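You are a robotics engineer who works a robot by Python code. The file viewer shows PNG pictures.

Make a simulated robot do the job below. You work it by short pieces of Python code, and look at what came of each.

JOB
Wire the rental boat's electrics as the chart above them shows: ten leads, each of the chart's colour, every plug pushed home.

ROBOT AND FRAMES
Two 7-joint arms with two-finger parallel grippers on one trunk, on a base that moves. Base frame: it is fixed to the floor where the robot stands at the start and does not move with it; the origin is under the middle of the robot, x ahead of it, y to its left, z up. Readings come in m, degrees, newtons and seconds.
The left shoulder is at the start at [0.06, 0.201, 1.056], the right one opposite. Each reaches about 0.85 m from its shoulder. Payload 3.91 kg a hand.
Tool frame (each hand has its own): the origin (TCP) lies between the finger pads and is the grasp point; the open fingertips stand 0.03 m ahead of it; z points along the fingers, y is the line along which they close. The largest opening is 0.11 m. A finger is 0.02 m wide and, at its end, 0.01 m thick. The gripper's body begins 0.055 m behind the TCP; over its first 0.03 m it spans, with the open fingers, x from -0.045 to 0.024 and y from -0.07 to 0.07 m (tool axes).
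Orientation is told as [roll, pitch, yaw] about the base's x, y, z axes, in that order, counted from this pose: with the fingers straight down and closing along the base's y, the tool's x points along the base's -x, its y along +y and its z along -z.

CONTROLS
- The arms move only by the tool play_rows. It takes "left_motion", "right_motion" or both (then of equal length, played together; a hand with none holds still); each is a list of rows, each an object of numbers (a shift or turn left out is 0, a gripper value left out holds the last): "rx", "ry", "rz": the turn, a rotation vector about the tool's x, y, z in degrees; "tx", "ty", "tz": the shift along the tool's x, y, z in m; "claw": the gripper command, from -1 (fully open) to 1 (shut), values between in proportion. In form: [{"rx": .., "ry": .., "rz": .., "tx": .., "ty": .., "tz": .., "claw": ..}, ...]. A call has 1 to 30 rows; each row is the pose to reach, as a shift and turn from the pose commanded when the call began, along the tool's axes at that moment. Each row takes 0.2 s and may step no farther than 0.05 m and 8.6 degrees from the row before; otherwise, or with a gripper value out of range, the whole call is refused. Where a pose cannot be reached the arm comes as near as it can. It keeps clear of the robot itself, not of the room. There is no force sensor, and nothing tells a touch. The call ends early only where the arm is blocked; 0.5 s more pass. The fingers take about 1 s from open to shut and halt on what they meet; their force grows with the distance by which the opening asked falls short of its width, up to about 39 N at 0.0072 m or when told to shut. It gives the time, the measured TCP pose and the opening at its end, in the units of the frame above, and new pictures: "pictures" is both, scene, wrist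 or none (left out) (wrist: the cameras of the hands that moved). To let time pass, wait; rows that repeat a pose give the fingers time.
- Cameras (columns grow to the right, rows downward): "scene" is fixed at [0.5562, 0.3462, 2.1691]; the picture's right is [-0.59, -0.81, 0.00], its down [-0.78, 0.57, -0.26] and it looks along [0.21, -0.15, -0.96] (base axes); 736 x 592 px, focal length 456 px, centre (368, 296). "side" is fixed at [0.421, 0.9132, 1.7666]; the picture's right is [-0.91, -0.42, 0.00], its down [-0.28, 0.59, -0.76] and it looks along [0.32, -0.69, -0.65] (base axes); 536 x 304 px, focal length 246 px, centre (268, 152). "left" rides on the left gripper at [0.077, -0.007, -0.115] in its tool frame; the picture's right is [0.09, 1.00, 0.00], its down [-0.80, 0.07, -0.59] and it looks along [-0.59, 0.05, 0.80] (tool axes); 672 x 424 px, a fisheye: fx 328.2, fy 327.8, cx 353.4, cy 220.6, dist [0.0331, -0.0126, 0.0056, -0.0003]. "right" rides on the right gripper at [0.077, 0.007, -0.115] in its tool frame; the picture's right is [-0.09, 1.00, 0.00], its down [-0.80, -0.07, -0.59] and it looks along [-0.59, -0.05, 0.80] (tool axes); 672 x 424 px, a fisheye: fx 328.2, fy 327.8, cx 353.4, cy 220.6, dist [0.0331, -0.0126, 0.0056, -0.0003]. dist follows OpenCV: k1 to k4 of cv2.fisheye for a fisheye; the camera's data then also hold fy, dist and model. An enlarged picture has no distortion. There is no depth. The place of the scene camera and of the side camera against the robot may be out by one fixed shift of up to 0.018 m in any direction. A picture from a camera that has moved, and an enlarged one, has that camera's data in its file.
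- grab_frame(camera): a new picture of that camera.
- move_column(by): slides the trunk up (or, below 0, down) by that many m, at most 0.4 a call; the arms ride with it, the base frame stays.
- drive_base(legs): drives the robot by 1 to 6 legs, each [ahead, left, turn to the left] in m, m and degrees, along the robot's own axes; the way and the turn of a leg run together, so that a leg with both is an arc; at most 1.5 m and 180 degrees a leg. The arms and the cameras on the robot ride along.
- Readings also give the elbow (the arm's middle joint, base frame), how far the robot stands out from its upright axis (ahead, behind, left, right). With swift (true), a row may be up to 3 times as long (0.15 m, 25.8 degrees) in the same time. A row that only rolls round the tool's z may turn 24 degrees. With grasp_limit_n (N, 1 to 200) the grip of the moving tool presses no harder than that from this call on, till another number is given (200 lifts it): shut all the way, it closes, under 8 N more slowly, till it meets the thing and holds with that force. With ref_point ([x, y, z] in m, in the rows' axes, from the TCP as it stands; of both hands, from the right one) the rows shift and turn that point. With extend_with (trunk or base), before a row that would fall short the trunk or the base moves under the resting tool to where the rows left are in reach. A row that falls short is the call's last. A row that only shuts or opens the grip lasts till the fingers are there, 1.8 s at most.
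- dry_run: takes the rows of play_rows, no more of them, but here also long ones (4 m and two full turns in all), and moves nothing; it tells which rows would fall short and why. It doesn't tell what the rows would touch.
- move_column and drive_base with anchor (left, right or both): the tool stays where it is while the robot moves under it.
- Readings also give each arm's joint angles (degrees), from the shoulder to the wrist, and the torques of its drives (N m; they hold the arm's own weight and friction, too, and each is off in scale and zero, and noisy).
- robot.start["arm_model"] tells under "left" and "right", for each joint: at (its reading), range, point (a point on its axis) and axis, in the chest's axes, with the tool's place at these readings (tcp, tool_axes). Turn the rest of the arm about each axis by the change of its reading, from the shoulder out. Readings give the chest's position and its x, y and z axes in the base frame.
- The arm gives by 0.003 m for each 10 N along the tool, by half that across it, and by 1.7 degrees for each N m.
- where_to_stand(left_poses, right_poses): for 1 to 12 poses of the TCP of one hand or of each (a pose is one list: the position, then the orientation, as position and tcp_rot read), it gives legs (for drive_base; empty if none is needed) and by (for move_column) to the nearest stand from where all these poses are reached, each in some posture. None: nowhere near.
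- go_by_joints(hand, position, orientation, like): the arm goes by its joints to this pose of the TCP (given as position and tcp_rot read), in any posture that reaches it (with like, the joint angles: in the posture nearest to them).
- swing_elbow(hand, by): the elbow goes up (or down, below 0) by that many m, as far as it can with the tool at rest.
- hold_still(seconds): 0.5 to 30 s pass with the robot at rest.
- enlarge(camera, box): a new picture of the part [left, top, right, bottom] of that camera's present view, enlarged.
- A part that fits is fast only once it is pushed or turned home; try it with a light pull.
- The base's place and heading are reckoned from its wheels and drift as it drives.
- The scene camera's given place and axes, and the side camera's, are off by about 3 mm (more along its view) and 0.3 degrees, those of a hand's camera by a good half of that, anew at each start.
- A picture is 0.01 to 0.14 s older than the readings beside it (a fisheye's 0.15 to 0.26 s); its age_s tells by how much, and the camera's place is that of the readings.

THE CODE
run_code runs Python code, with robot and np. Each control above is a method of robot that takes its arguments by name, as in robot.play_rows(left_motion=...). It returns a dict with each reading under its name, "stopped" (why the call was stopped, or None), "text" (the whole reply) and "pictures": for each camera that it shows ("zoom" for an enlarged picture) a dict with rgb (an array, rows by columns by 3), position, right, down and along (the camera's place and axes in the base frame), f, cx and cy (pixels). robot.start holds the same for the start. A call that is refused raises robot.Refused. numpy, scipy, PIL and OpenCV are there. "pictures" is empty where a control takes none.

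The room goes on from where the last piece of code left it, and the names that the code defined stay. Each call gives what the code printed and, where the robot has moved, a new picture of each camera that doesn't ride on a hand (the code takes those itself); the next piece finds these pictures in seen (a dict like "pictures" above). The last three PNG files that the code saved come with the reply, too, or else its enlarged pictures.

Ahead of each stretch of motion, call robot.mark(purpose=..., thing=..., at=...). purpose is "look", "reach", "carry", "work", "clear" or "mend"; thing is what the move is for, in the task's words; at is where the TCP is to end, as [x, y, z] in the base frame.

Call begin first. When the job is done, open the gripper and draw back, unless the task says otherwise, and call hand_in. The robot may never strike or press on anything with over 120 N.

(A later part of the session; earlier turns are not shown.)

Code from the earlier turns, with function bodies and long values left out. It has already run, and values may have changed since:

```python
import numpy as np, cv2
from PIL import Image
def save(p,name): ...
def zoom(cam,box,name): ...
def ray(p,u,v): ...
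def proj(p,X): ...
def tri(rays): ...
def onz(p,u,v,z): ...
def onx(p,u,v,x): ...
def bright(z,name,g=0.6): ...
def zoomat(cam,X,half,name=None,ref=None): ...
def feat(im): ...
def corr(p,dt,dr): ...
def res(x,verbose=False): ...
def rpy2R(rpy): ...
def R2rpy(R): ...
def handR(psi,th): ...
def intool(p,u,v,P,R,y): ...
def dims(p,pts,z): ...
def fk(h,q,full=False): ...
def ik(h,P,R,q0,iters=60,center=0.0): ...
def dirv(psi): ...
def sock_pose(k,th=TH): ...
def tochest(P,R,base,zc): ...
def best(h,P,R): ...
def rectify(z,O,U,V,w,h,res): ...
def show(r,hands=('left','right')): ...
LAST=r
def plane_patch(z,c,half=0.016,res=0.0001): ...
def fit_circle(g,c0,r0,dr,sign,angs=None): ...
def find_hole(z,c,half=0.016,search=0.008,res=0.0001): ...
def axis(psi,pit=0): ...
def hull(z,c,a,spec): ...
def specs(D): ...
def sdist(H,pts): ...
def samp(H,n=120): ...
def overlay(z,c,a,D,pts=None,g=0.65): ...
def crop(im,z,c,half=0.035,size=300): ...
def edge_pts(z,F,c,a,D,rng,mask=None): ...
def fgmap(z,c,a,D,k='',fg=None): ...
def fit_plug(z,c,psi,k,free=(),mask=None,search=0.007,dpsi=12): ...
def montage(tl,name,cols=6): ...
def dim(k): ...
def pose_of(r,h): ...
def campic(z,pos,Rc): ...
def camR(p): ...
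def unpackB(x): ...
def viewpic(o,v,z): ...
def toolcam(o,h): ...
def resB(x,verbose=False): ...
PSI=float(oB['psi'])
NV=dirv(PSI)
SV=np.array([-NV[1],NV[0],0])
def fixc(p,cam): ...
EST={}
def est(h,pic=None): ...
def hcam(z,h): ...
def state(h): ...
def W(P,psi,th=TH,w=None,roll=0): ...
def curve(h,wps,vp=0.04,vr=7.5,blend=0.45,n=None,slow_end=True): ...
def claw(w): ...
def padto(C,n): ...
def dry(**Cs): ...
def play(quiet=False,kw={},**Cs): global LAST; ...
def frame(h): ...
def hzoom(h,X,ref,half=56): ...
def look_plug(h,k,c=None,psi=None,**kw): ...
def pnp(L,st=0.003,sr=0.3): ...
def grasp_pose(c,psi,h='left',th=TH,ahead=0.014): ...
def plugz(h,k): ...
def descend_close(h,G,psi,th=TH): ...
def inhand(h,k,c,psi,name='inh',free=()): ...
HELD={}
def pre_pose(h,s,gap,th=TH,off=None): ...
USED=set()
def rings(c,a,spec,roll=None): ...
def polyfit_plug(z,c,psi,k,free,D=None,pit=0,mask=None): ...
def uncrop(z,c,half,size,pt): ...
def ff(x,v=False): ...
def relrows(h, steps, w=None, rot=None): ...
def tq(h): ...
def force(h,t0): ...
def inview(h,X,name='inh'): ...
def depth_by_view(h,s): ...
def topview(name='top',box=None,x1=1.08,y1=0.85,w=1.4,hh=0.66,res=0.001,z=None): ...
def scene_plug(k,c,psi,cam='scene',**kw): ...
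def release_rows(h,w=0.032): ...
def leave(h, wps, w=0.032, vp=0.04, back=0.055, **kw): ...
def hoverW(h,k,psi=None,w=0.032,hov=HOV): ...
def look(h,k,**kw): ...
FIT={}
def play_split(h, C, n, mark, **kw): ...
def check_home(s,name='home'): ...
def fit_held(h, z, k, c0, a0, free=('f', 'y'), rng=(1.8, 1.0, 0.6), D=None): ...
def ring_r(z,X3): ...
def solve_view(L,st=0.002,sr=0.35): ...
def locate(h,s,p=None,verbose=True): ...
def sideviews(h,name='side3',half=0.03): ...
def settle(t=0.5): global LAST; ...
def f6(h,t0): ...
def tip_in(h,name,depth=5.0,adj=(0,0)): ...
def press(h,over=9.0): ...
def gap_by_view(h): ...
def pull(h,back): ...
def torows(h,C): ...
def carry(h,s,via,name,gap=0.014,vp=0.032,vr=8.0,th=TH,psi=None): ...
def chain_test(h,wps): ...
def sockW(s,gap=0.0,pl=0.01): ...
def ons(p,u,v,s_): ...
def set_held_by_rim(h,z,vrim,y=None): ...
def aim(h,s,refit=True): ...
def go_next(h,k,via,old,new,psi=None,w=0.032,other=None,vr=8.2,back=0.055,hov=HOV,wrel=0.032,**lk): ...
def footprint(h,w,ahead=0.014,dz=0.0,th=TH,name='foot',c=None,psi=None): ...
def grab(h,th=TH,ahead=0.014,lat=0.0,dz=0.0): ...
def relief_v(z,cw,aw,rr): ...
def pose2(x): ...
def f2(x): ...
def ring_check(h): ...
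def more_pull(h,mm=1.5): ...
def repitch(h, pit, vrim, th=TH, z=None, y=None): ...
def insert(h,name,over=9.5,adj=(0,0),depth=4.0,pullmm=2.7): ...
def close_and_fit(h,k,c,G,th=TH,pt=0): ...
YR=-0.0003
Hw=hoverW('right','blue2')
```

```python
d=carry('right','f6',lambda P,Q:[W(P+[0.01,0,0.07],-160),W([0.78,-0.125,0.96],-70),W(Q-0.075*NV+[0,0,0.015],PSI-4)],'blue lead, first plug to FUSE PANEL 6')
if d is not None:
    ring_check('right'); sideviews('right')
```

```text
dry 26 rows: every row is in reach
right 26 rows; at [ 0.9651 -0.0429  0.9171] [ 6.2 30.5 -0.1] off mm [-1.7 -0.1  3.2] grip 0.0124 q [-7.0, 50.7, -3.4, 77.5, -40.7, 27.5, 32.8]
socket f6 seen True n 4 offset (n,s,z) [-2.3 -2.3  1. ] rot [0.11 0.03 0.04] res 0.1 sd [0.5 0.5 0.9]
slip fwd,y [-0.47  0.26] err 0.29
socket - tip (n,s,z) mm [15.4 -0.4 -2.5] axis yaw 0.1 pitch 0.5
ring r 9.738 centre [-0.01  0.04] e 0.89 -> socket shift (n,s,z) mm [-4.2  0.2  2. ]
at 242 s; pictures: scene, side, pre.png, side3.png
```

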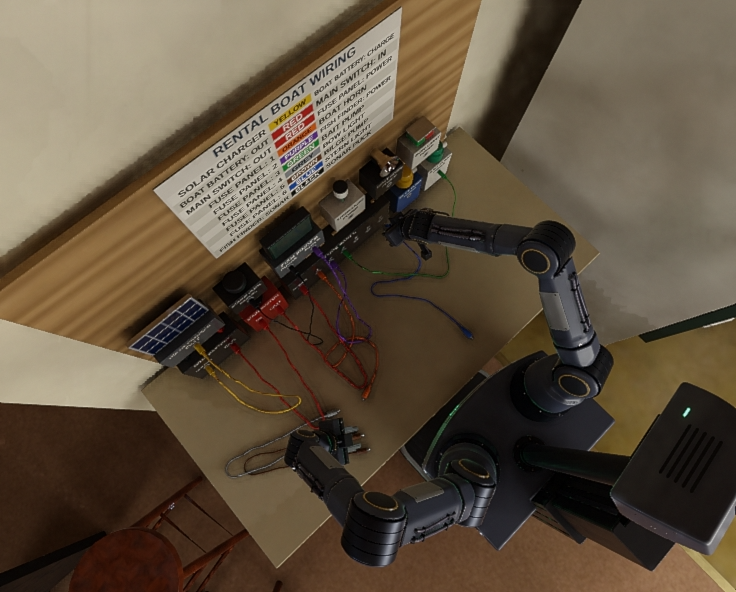

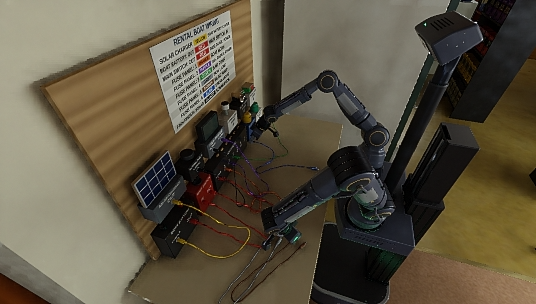

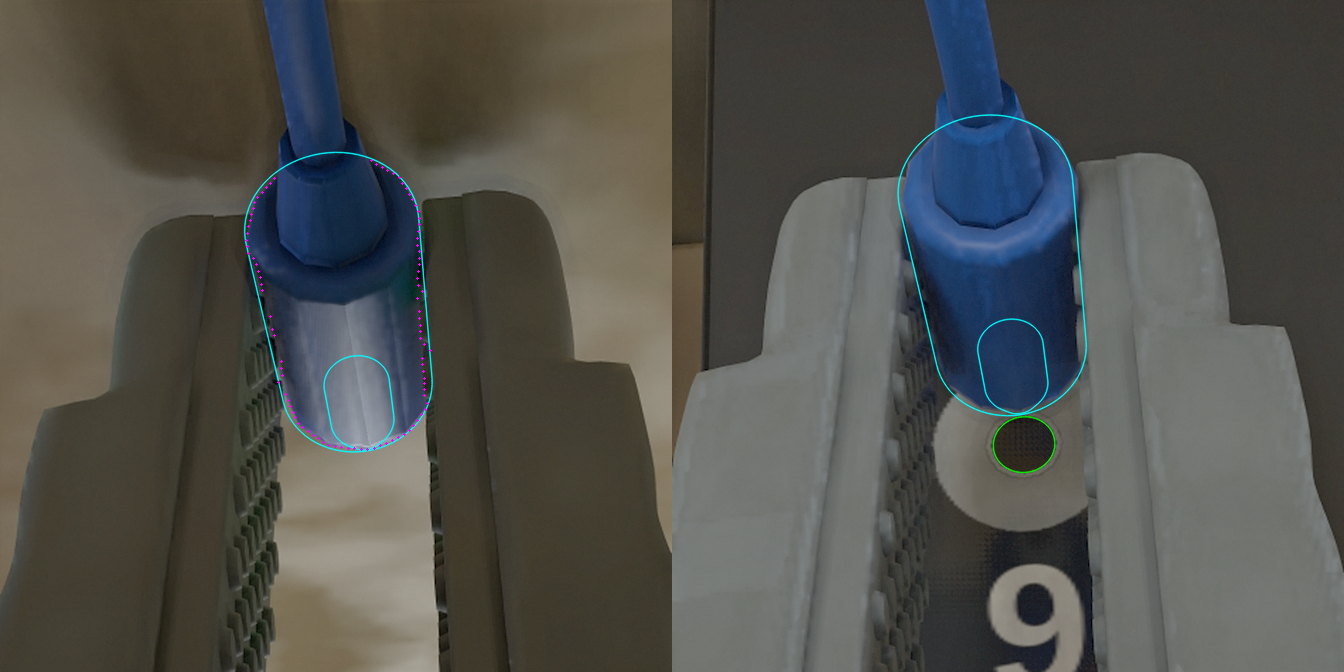

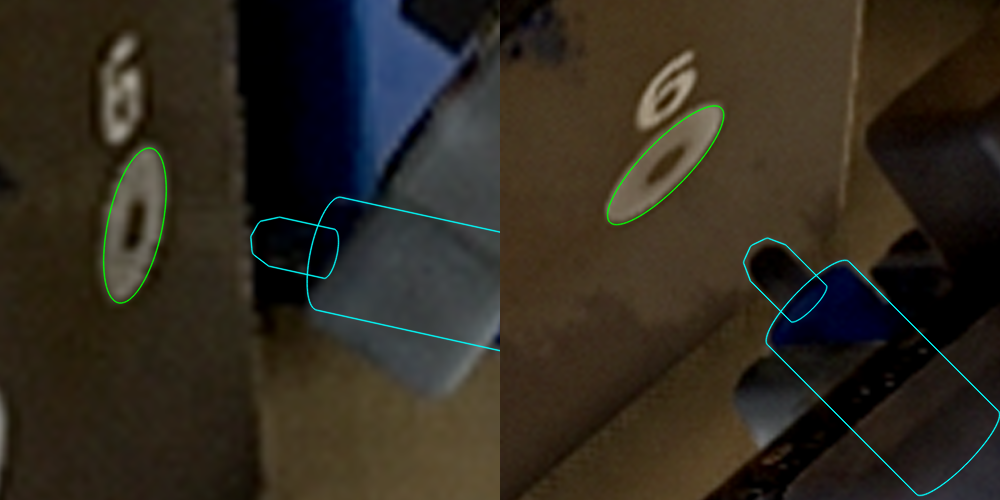

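```python
insert('right','blue lead, first plug into FUSE PANEL 6',adj=(0,0.3))
```

```text
tip in: moved [18.9 -0.9 -3. ] of 19.4 force [ 4.   2.5 -2.2] dtau [-1.17  1.23  0.89 -0.52  0.18 -0.55 -0.02]
press: force [25.   2.3 -1.3] dtau [-1.12 -2.47  1.24 -7.82 -0.77 -4.06 -0.05] tilt 29.2
pull: force [-9.6  2.4  1.5] dtau [-1.71  0.95  1.13  3.1   0.63  0.83 -0.06] tilt 30.9
socket f6 seen False n 3 offset (n,s,z) [-1.6 -2.9  0.3] rot [0.08 0.01 0.01] res 0.1 sd [0.5 0.8 0.8]
face - socket (n,s,z) mm [ 0.9 -0.1  0. ] slip [-0.6  0.1]
at 245 s; pictures: scene, side, seat.png
```

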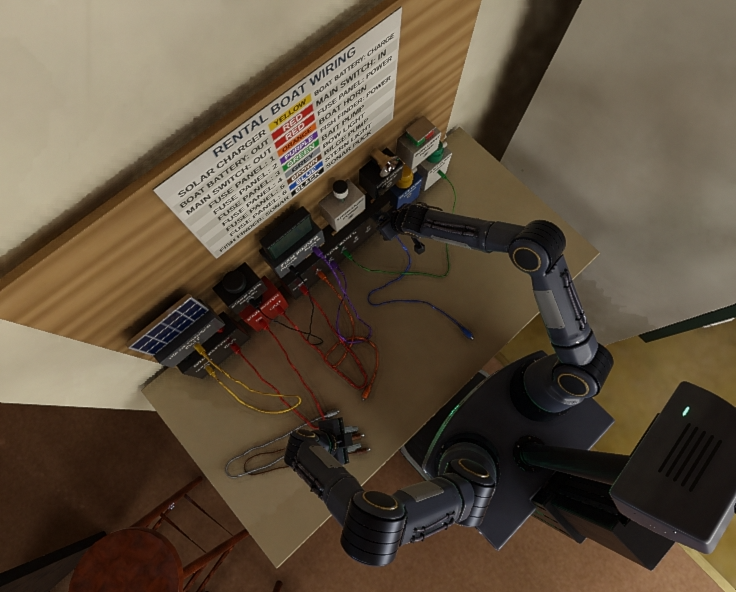

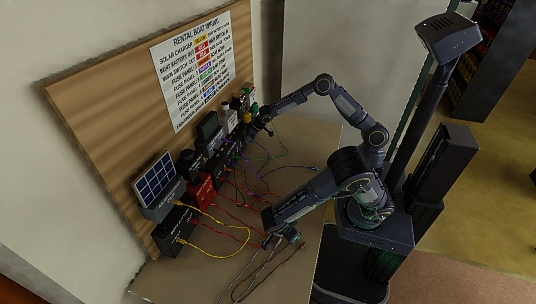

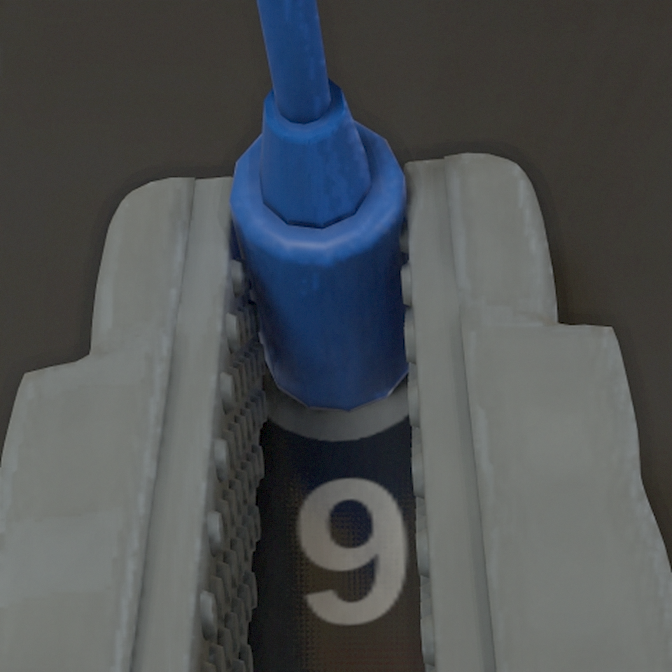

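```python
USED.add('f6')
for s in ('f4','f5','stern','horn'):
    w_=sockW(s,-0.01)
    print(s, robot.where_to_stand(left_poses=[[*map(float,w_[:3]),0,-30,PSI]])['text'])
am=robot.start['arm_model']['left']; print(am)
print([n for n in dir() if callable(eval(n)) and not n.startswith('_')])
```

```text
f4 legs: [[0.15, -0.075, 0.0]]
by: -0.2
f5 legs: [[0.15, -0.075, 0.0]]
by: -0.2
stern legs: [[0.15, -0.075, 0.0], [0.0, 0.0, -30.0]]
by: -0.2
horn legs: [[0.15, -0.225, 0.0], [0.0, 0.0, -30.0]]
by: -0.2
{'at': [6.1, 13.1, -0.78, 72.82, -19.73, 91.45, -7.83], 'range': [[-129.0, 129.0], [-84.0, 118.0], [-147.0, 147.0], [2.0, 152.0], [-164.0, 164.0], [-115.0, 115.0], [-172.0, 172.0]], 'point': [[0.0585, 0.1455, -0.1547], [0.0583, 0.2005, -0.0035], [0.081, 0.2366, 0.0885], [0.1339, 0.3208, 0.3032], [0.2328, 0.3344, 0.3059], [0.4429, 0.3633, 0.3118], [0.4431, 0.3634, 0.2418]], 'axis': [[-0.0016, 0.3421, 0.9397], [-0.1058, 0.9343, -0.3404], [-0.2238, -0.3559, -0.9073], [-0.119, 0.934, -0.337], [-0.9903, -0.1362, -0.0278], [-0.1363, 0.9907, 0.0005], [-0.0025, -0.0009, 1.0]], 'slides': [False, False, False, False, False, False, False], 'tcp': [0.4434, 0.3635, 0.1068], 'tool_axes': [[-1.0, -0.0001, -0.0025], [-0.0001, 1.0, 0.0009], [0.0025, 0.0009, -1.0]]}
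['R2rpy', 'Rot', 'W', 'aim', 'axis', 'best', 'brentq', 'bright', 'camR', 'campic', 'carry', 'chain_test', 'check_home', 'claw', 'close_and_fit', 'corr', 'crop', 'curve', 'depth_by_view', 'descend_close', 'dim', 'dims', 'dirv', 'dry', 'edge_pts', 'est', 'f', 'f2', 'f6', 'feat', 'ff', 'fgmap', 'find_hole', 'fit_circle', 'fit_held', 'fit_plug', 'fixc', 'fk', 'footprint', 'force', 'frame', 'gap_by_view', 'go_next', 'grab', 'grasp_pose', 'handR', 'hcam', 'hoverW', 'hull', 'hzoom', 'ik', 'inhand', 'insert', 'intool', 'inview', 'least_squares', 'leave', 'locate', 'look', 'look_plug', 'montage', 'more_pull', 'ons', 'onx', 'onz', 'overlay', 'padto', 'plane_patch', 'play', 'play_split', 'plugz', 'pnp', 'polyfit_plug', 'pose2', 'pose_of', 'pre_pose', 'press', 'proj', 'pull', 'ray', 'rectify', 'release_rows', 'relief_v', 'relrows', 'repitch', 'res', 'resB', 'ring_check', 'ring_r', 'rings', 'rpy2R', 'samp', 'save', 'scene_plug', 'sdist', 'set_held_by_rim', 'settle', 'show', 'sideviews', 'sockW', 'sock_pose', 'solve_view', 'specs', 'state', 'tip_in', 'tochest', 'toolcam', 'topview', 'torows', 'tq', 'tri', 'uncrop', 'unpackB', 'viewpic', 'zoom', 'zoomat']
at 245 s; pictures: scene, side
```

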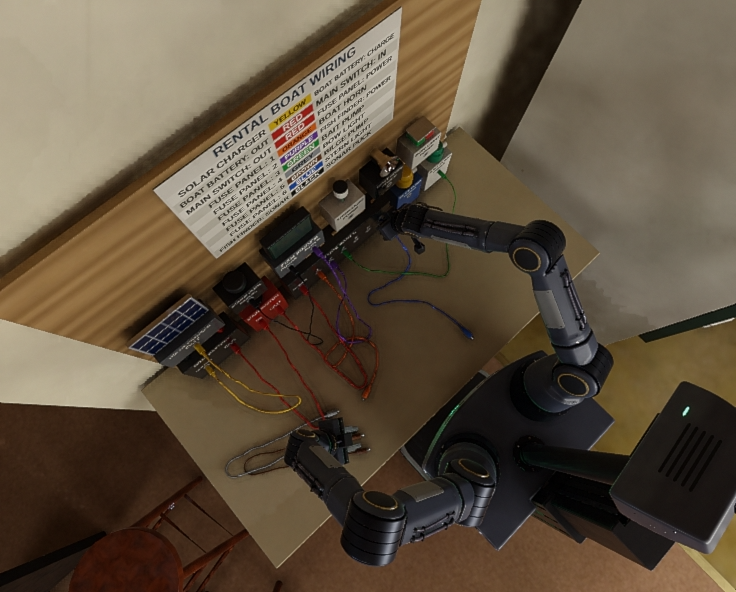

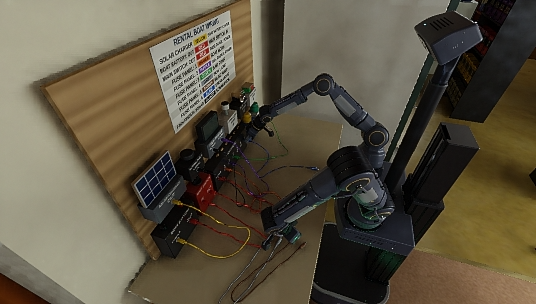

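```python
b0=np.array([0.2843,0.0479,6.4])
def qat(h,w_,ds=0.0,q0=None,zc=1.0595,dh=0.0):
    base=b0+np.r_[ds*SV[:2],dh]; P_,R_=tochest(np.array(w_[:3]),handR(w_[3],w_[4]),base,zc)
    q0=q0 if q0 is not None else ([0,50,0,70,20,30,-20] if h=='left' else [0,50,0,70,-20,30,20])
    q,e=ik(h,P_,R_,q0,center=0.3); return q,e
for s in ('f3','f4','f5','stern','horn'):
    for ds in (0,-0.08,-0.15):
        q,e=qat('left',sockW(s,-0.012),ds); print('L',s,ds,q.round(0),round(e,4))
for s in ('bilge','bow','stern','horn','bait'):
    for ds in (0,-0.08):
        q,e=qat('right',sockW(s,-0.012),ds); print('R',s,ds,q.round(0),round(e,4))
```

```text
L f3 0 [-35.  72. -30.  53.  -2.  38.  25.] 0.0
L f3 -0.08 [-29.  65. -30.  62.  -1.  32.  16.] 0.0
L f3 -0.15 [-22.  60. -28.  67.   1.  29.   7.] 0.0
L f4 0 [-37.  77. -30.  45.  -3.  43.  30.] 0.0
L f4 -0.08 [-33.  69. -30.  58.  -2.  35.  22.] 0.0
L f4 -0.15 [-27.  64. -29.  64.  -0.  31.  14.] 0.0
L f5 0 [-38.  83. -30.  33.  -4.  50.  34.] 0.0
L f5 -0.08 [-35.  74. -30.  51.  -3.  40.  27.] 0.0
L f5 -0.15 [-31.  67. -30.  60.  -1.  34.  19.] 0.0
L stern 0 [-36.  68. -28.  27.  -4.  68.  25.] 0.0
L stern -0.08 [-34.  58. -28.  43.  -5.  60.  19.] 0.0
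L stern -0.15 [-29.  52. -28.  50.  -4.  56.  12.] 0.0
L horn 0 [-31.  97. -34.   6.   1. 111.  34.] 0.3822
L horn -0.08 [-33.  83. -30.   6.  -2.  85.  28.] 0.0856
L horn -0.15 [-36.  66. -28.  31.  -4.  66.  24.] 0.0
R bilge 0 [  6.  52.  -2.  67. -25.  31.   6.] 0.0
R bilge -0.08 [ -5.  54.  -7.  69. -26.  30.  17.] 0.0
R bow 0 [  5.  42.   1.  50. -19.  57.  -4.] 0.0
R bow -0.08 [ -5.  42.  -3.  54. -21.  55.   6.] 0.0
R stern 0 [-26.  53. -10.  47. -22.  59.  24.] 0.0
R stern -0.08 [-31.  63. -11.  34. -22.  66.  28.] 0.0
R horn 0 [-12.  44.  -6.  55. -22.  55.  12.] 0.0
R horn -0.08 [-21.  49.  -9.  52. -22.  57.  19.] 0.0
R bait 0 [ 22.  53.   7.  56. -20.  38. -12.] 0.0
R bait -0.08 [ 12.  51.   1.  64. -23.  33.  -1.] 0.0
at 245 s; pictures: none, as the robot has not moved
```

```python
def chain2(wl,wr):
    out={}
    for h,wps in (('left',wl),('right',wr)):
        pts=np.array([state(h)]+[np.array(w,float) for w in wps]); pts[:,6]=0.03
        d=np.diff(pts,axis=0); L=np.maximum(np.linalg.norm(d[:,:3],axis=1)/0.1,np.linalg.norm(d[:,3:6],axis=1)/20); nn=np.maximum(1,np.floor(L/L.sum()*(30-len(L)))+1).astype(int); nn=np.minimum(nn,np.ceil(L*2).astype(int)+1)
        out[h]=np.vstack([pts[i]+d[i]*np.linspace(0,1,nn[i]+1)[1:,None] for i in range(len(d))]); print(h,'segment ends',np.cumsum(nn))
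    return dry(**out)
PARK=W([0.74,-0.30,1.06],25,20)
r_=chain2([W([0.56,0.40,0.86],-115),W([0.58,0.39,0.98],-105),W([0.63,0.30,1.20],-60,45),W([0.60,0.04,1.35],-50,55),W([0.85,0.06,1.05],-5,35),sockW('f5',0.014),sockW('f5',-0.012)],[W([0.96,-0.045,0.965],6),PARK])
```

```text
left segment ends [ 1  4  9 15 22 26 27]
right segment ends [ 3 11]
dry 27 rows: every row is in reach
at 245 s; pictures: scene, side
```

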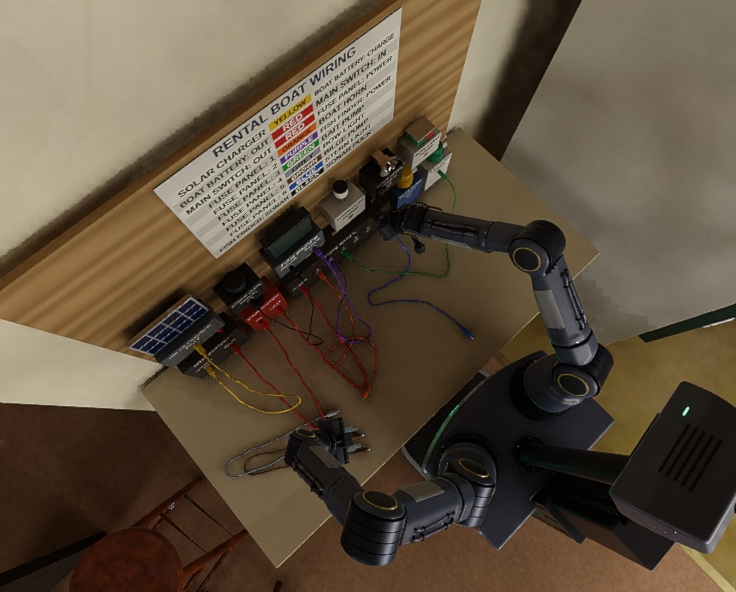

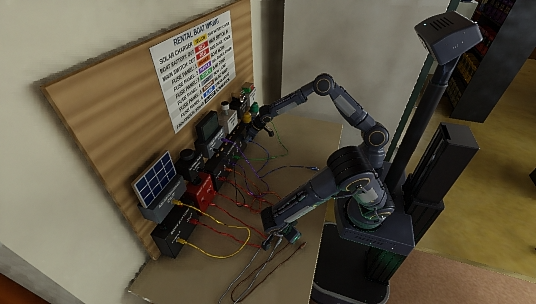

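```python
for gp in (-0.022,-0.035):
    r_=chain2([W([0.56,0.40,0.86],-115),W([0.58,0.39,0.98],-105),W([0.63,0.30,1.20],-60,45),W([0.60,0.00,1.36],-50,55),W([0.85,0.04,1.05],-5,35),sockW('f5',0.014),sockW('f5',gp)],[W([0.96,-0.045,0.965],6),PARK])
    print({k:v for k,v in r_.items() if k not in('pictures','text')})
print(qat('left',sockW('f5',-0.022)))
```

```text
left segment ends [ 1  4  9 15 22 26 27]
right segment ends [ 3 11]
dry 27 rows: every row is in reach
{'stopped': None, 'every row is in reach': ''}
left segment ends [ 1  4  9 15 22 26 27]
right segment ends [ 3 11]
dry 27 rows: every row is in reach
{'stopped': None, 'every row is in reach': ''}
(array([-35.8569,  85.632 , -29.5278,  26.9316,  -3.7159,  53.3829,  33.4402]), np.float64(9.251383827887105e-06))
at 245 s; pictures: scene, side
```

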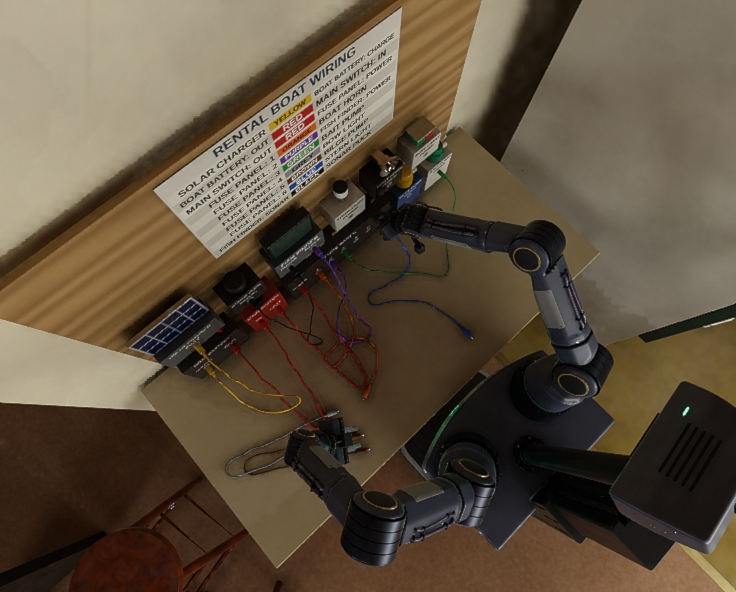

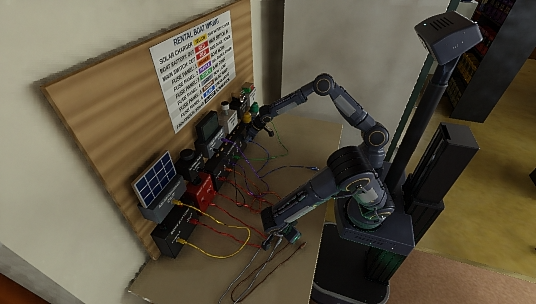

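```python
def park(h,wps,name,**kw):
    C=leave(h,wps,**kw)
    if 'every row' not in dry(**{h:C[1:]})['text']: print('NOT MOVED'); return
    robot.mark(purpose='clear',thing=name,at=[float(v) for v in wps[-1][:3]])
    play(quiet=True,**{h:C[:1]}); r=play(**{h:C[1:]}); settle(); return r
PARK=W([0.74,-0.30,1.06],25,20,0.032)
park('right',[PARK],'blue lead, plug in FUSE PANEL 6',vr=8.0)
check_home('f6')
look('left','brown1'); footprint('left',0.032);
```

```text
dry 12 rows: every row is in reach
right 12 rows; at [ 0.7375 -0.299   1.0622] [24.9 20.  -0. ] off mm [-2.5  1.   2.2] grip 0.0323 q [38.4, 3.0, 13.6, 102.2, -5.4, 52.1, -44.4]
brown1 at [0.5564 0.3897 0.8282] psi -115.0 moved mm [-0.6  1.2  0. ] err 0.09 89 pit 0.0 {'r': 6.9, 'L': 26.0, 'pr': 3.0, 'pl': 10.0}
at 250 s; pictures: scene, side, home.png, look.png, foot.png
```

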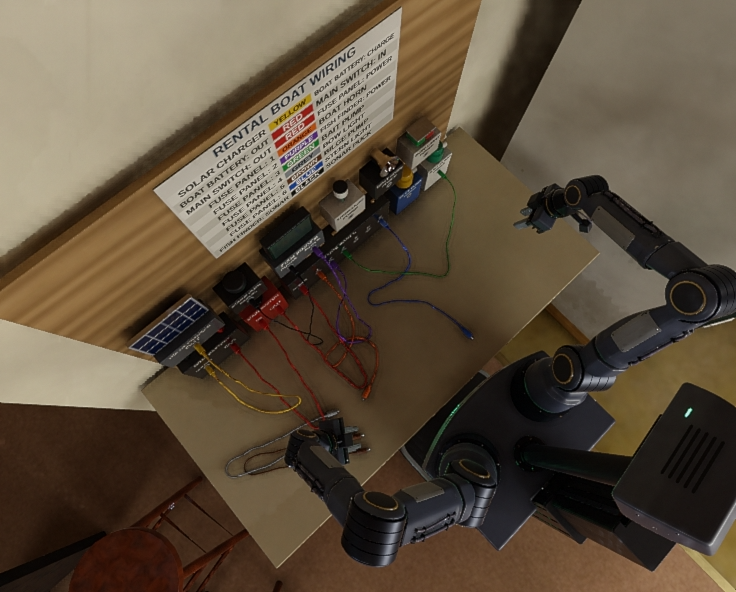

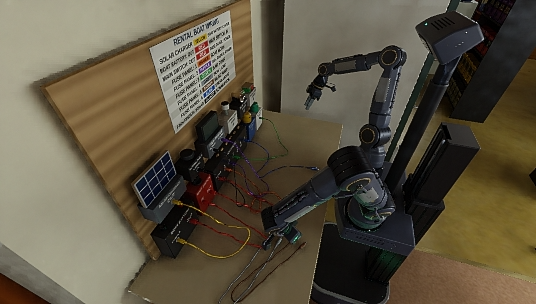

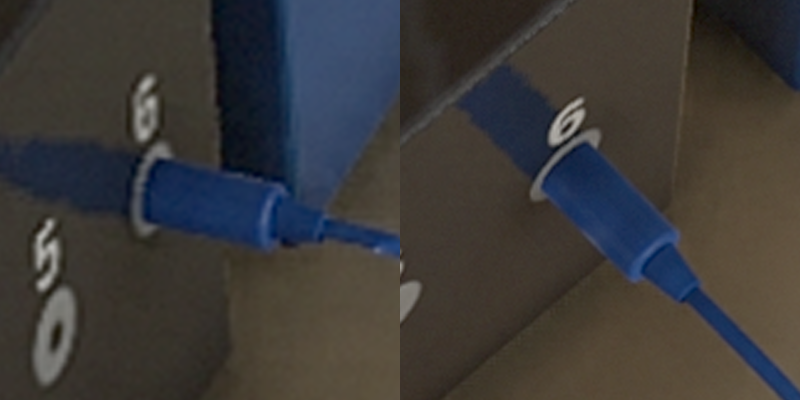

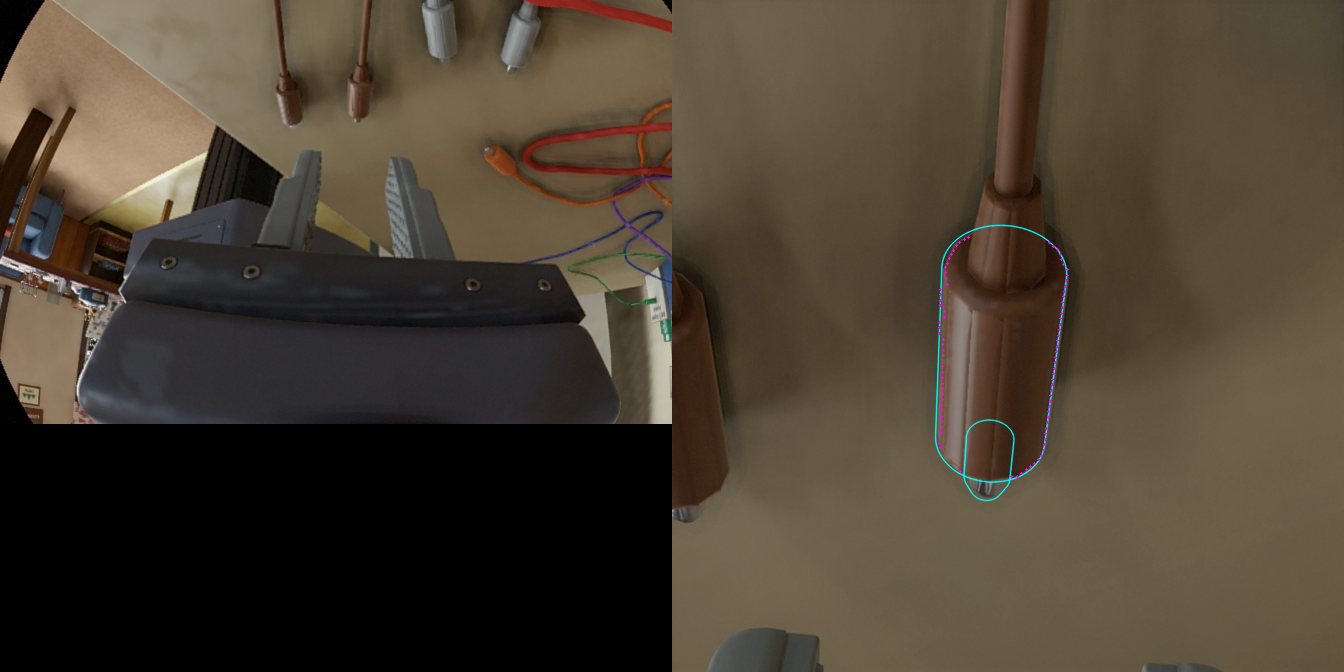

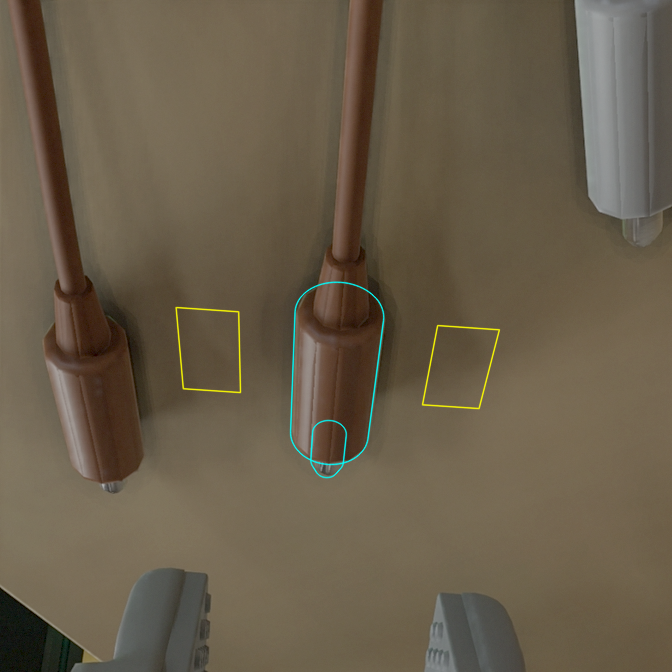

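```python
print(LAST['right_elbow'],LAST['stands out'])
robot.mark(purpose='reach',thing='brown lead, first plug',at=[float(v) for v in grasp_pose(FIT['left']['c'],FIT['left']['psi'],'left')])
g=grab('left')
```

```text
[0.3877, -0.2676, 1.3696] [0.442, 0.287, 0.466, 0.471]
left 6 rows; at [0.5636 0.4022 0.8521] [-114.9   30.     0.2] off mm [ 1.2 -0.2  0. ] grip 0.0124 q [28.0, 32.0, -6.5, 109.6, 0.2, 54.4, -152.8]
held brown1 fwd/y/up mm [ 13.03  -0.7  -23.89] err 0.25 | by size: dfwd,dy,dup [ 4.12  0.24 -2.67] 0.07
at 252 s; pictures: scene, side, held.png
```

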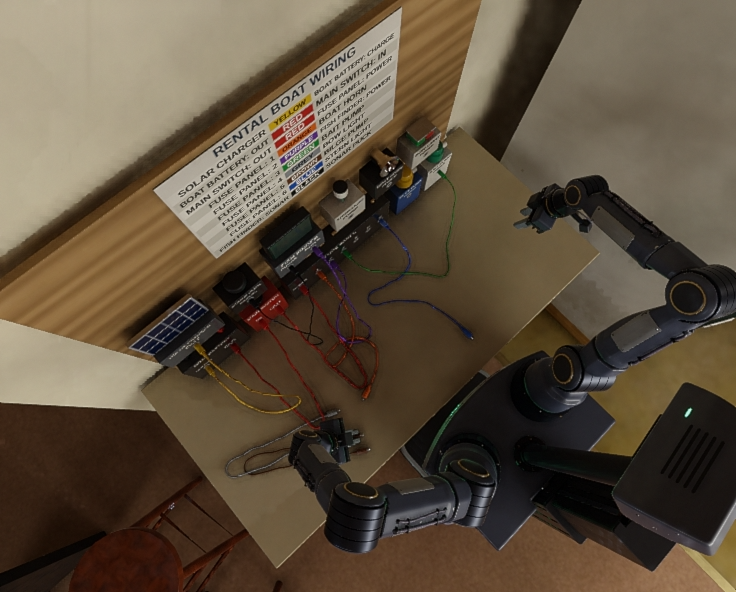

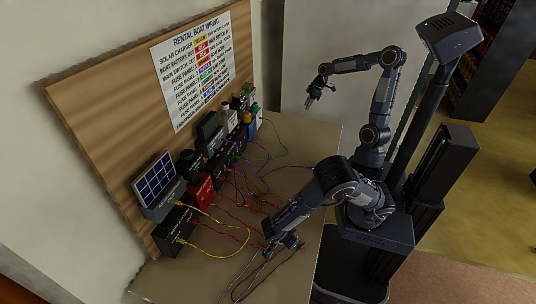

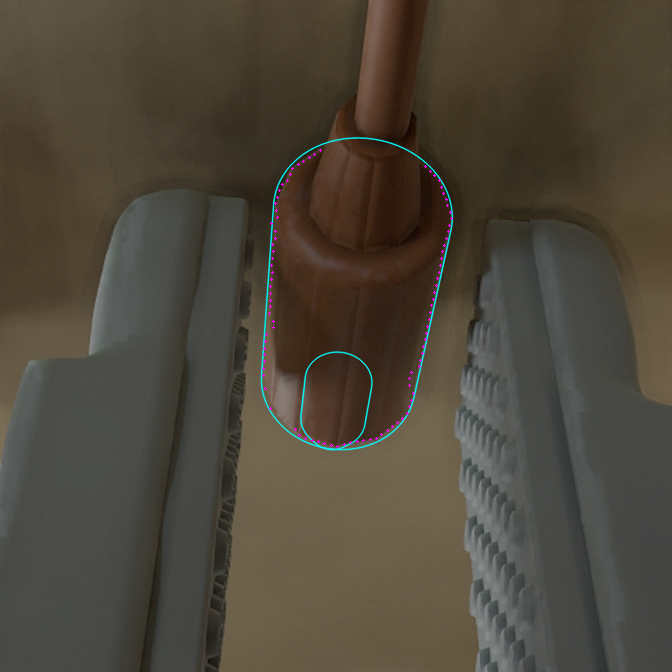

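```python
def refit_held(h):
    settle(); H=HELD[h]; p=frame(h); P,R=EST[h]; c0=H['c'].copy(); c0[1]=0.00015 if h=='left' else YR
    z=hzoom(h,P+R@(c0+0.005*H['a']),p,56); up=np.cross(H['a'],[0,1,0])
    g=fit_held(h,z,H['k'],c0,H['a']); print('held fwd/y/up',np.round([g['c']@H['a']*1000,g['c'][1]*1000,g['c']@up*1000],2),'err',round(g['err'],2))
    Image.fromarray(g['im']).save('held.png'); return g,z
g,z=refit_held('left')
```

```text
held fwd/y/up [ 13.2   -0.06 -23.89] err 0.25
at 252 s; pictures: scene, side, held.png
```

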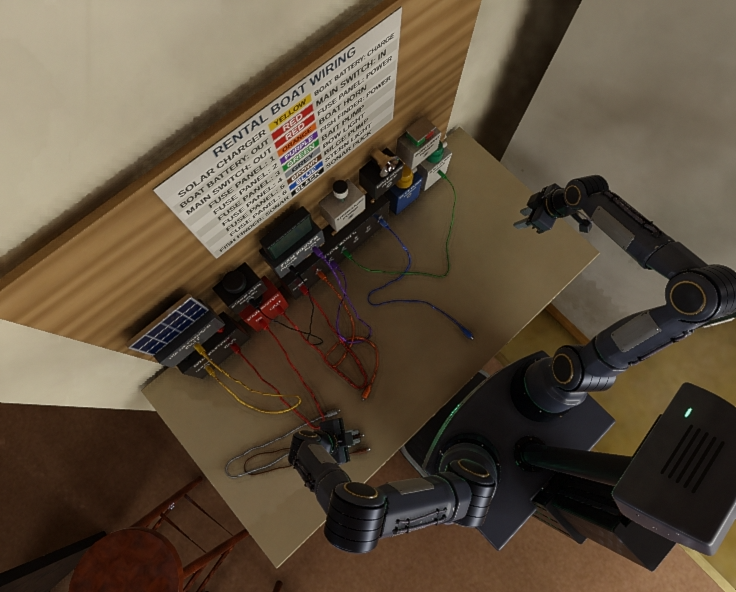

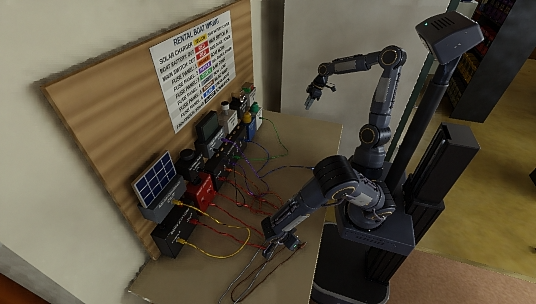

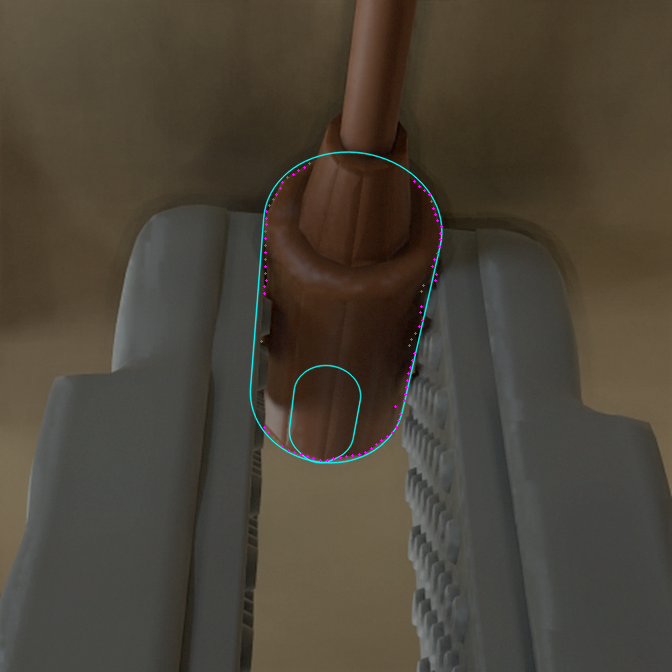

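```python
HELD['left'].update(c=g['c'],z=z,im=g['im'])
P,R=EST['left']
C=curve('left',[W([0.58,0.395,0.98],-105),W([0.63,0.32,1.20],-62,45),W([0.615,0.20,1.30],-55,51)],vp=0.032,vr=7)
if 'every row' in dry(left=C)['text']:
    robot.mark(purpose='carry',thing='brown lead, first plug to FUSE PANEL 5',at=[float(v) for v in pre_pose('left','f5',0.014)])
    play(left=C); topview(box=[170,200,620,560]); zoom('side',[190,160,350,304],'sz')
```

```text
dry 18 rows: every row is in reach
left 18 rows; at [0.6164 0.1995 1.3006] [-54.7  51.   -0. ] off mm [ 1.4 -0.5  0.6] grip 0.0123 q [6.2, -15.3, 19.2, 97.3, 25.5, 69.2, -55.1]
at 257 s; pictures: scene, side, top.png, sz.png
```

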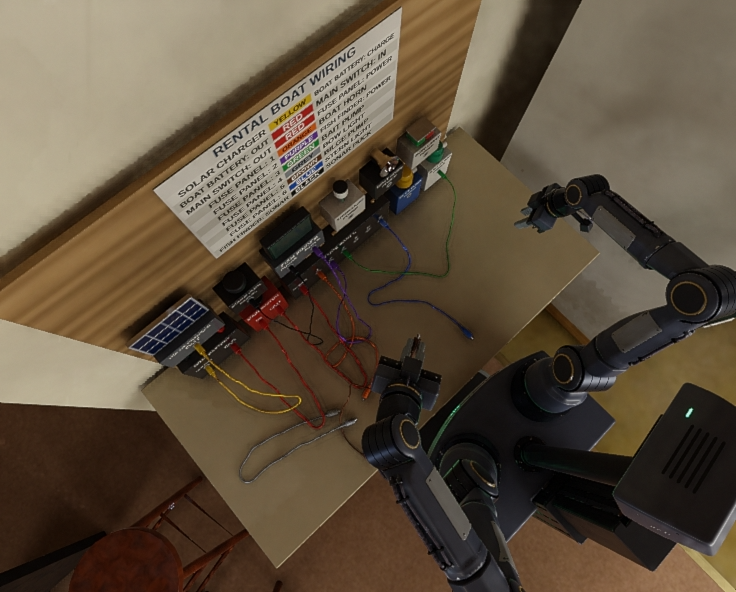

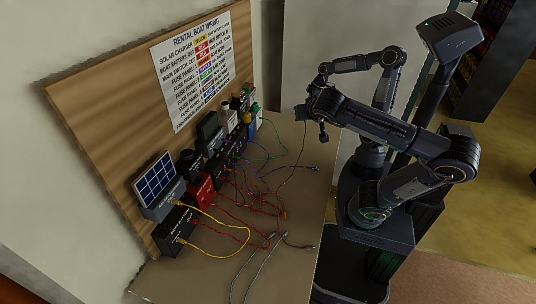

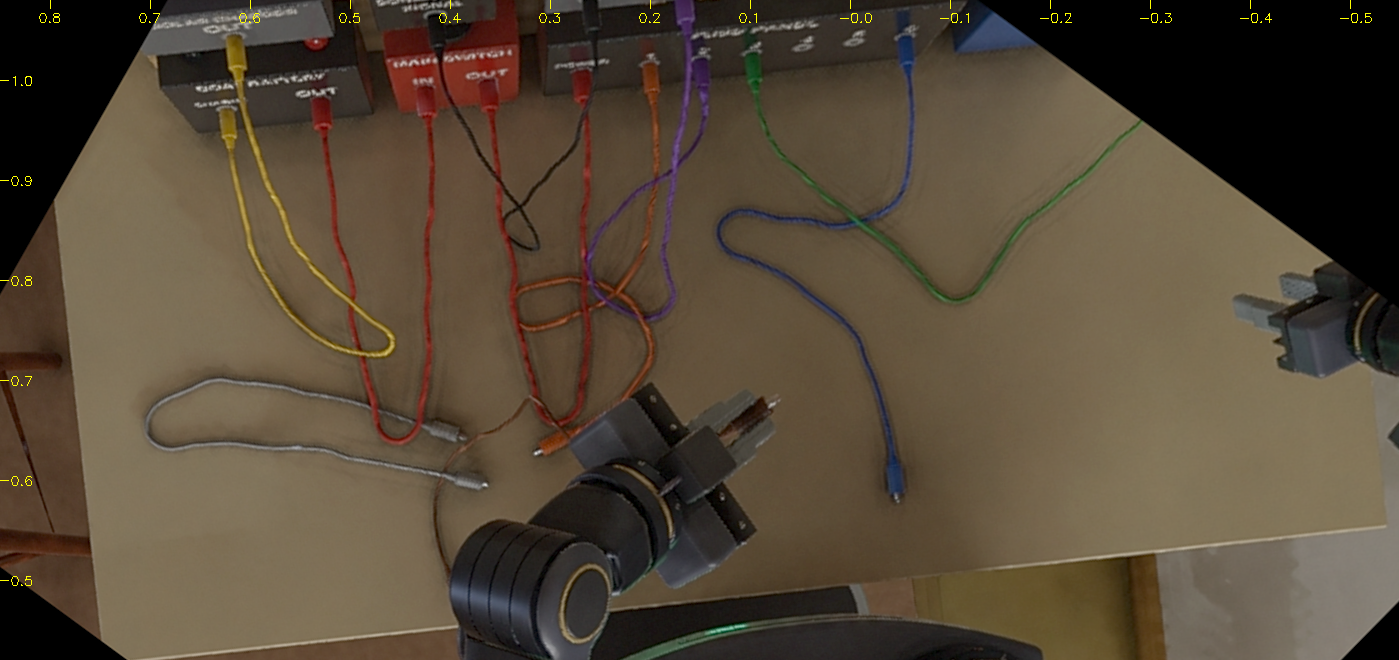

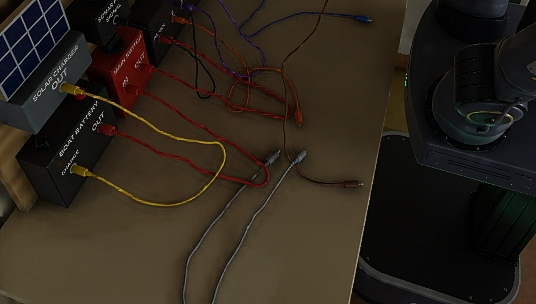

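```python
C=curve('left',[W([0.605,0.11,1.36],-52,54),W([0.60,0.0,1.36],-50,55)],vp=0.028,vr=7)
if 'every row' in dry(left=C)['text']:
    play(left=C); settle(); topview(box=[170,200,620,560]); zoom('side',[210,140,370,284],'sz')
```

```text
dry 10 rows: every row is in reach
left 10 rows; at [ 0.6002 -0.0024  1.3569] [-49.8  54.8  -0.3] off mm [ 0.2 -2.4 -3.1] grip 0.0123 q [-0.5, 3.3, 63.1, 88.0, -17.6, 53.8, 6.5]
at 261 s; pictures: scene, side, top.png, sz.png
```

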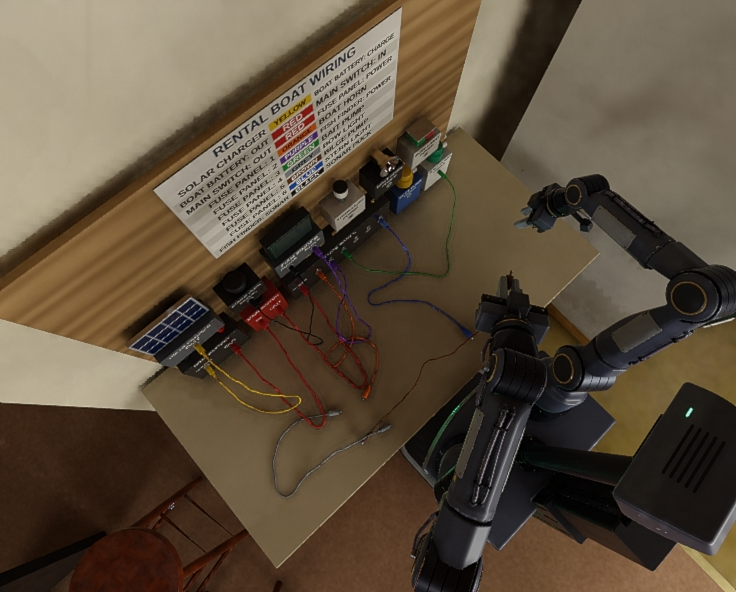

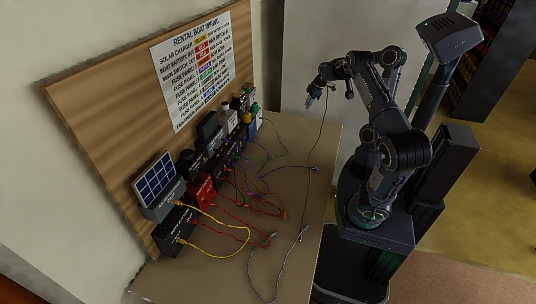

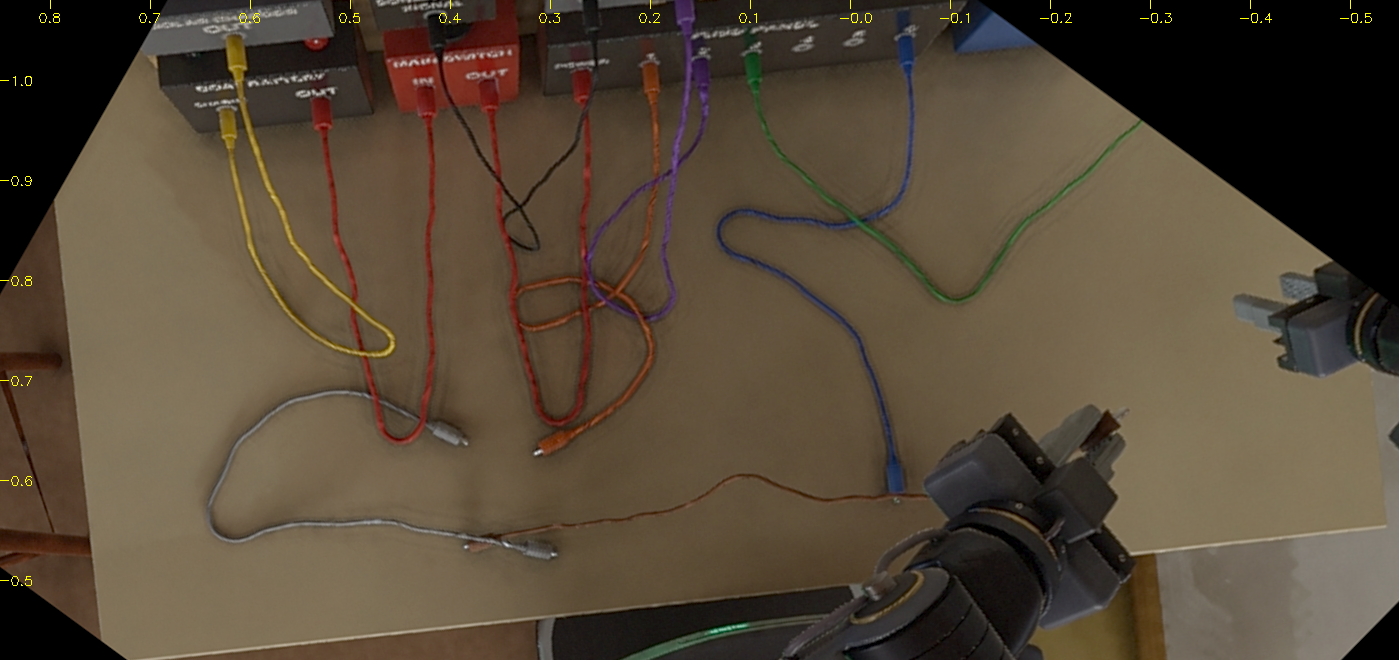

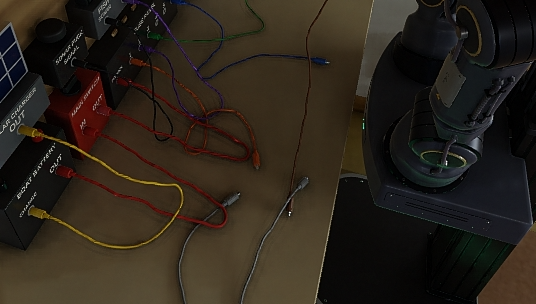

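```python
z1=zoom('scene',[345,400,415,456],'a1'); z2=zoom('side',[278,205,328,255],'a2'); bright(z1,'a1'); bright(z2,'a2')
```

```text
at 261 s; pictures: a1.png, a2.png
```

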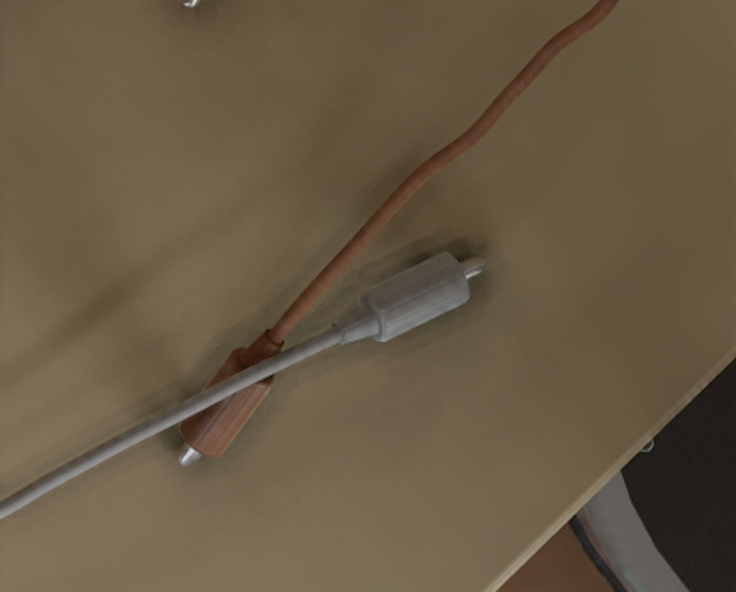

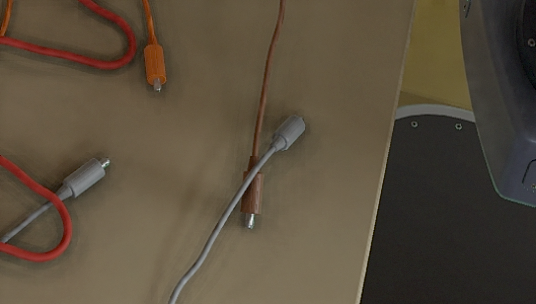

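```python
Q=pre_pose('left','f5',0.014)
C=curve('left',[W([0.66,-0.16,1.42],-48,57),W([0.80,-0.04,1.27],-22,46),W(Q-0.085*NV+[0,0,0.05],PSI-3,32),W(Q,PSI)],vp=0.034,vr=7,blend=0.3)
print(len(C)); r_=dry(left=C[:30]); print(C[:,:5].round(3))
```

```text
25
dry 25 rows: every row is in reach
[[  0.606  -0.018   1.363 -49.707  55.113]
 [  0.617  -0.047   1.375 -49.356  55.502]
 [  0.628  -0.076   1.387 -49.005  55.89 ]
 [  0.639  -0.106   1.398 -48.654  56.278]
 [  0.655  -0.133   1.407 -47.584  56.394]
 [  0.683  -0.137   1.393 -43.605  55.086]
 [  0.704  -0.122   1.373 -39.776  53.521]
 [  0.724  -0.105   1.352 -36.131  51.978]
 [  0.744  -0.088   1.33  -32.485  50.436]
 [  0.763  -0.072   1.309 -28.844  48.891]
 [  0.781  -0.057   1.285 -25.308  47.314]
 [  0.796  -0.046   1.258 -21.976  45.73 ]
 [  0.808  -0.038   1.228 -18.88   44.17 ]
 [  0.818  -0.032   1.197 -16.018  42.651]
 [  0.827  -0.027   1.165 -13.343  41.171]
 [  0.835  -0.024   1.133 -10.706  39.7  ]
 [  0.843  -0.02    1.101  -8.069  38.229]
 [  0.851  -0.016   1.068  -5.431  36.758]
 [  0.86   -0.012   1.036  -2.805  35.292]
 [  0.87   -0.008   1.005  -0.243  33.854]
 [  0.883  -0.004   0.975   2.172  32.483]
 [  0.904  -0.001   0.949   4.022  31.386]
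 [  0.932   0.002   0.932   5.036  30.71 ]
 [  0.952   0.005   0.921   5.745  30.237]
 [  0.962   0.006   0.915   6.1    30.   ]]
at 261 s; pictures: scene, side
```

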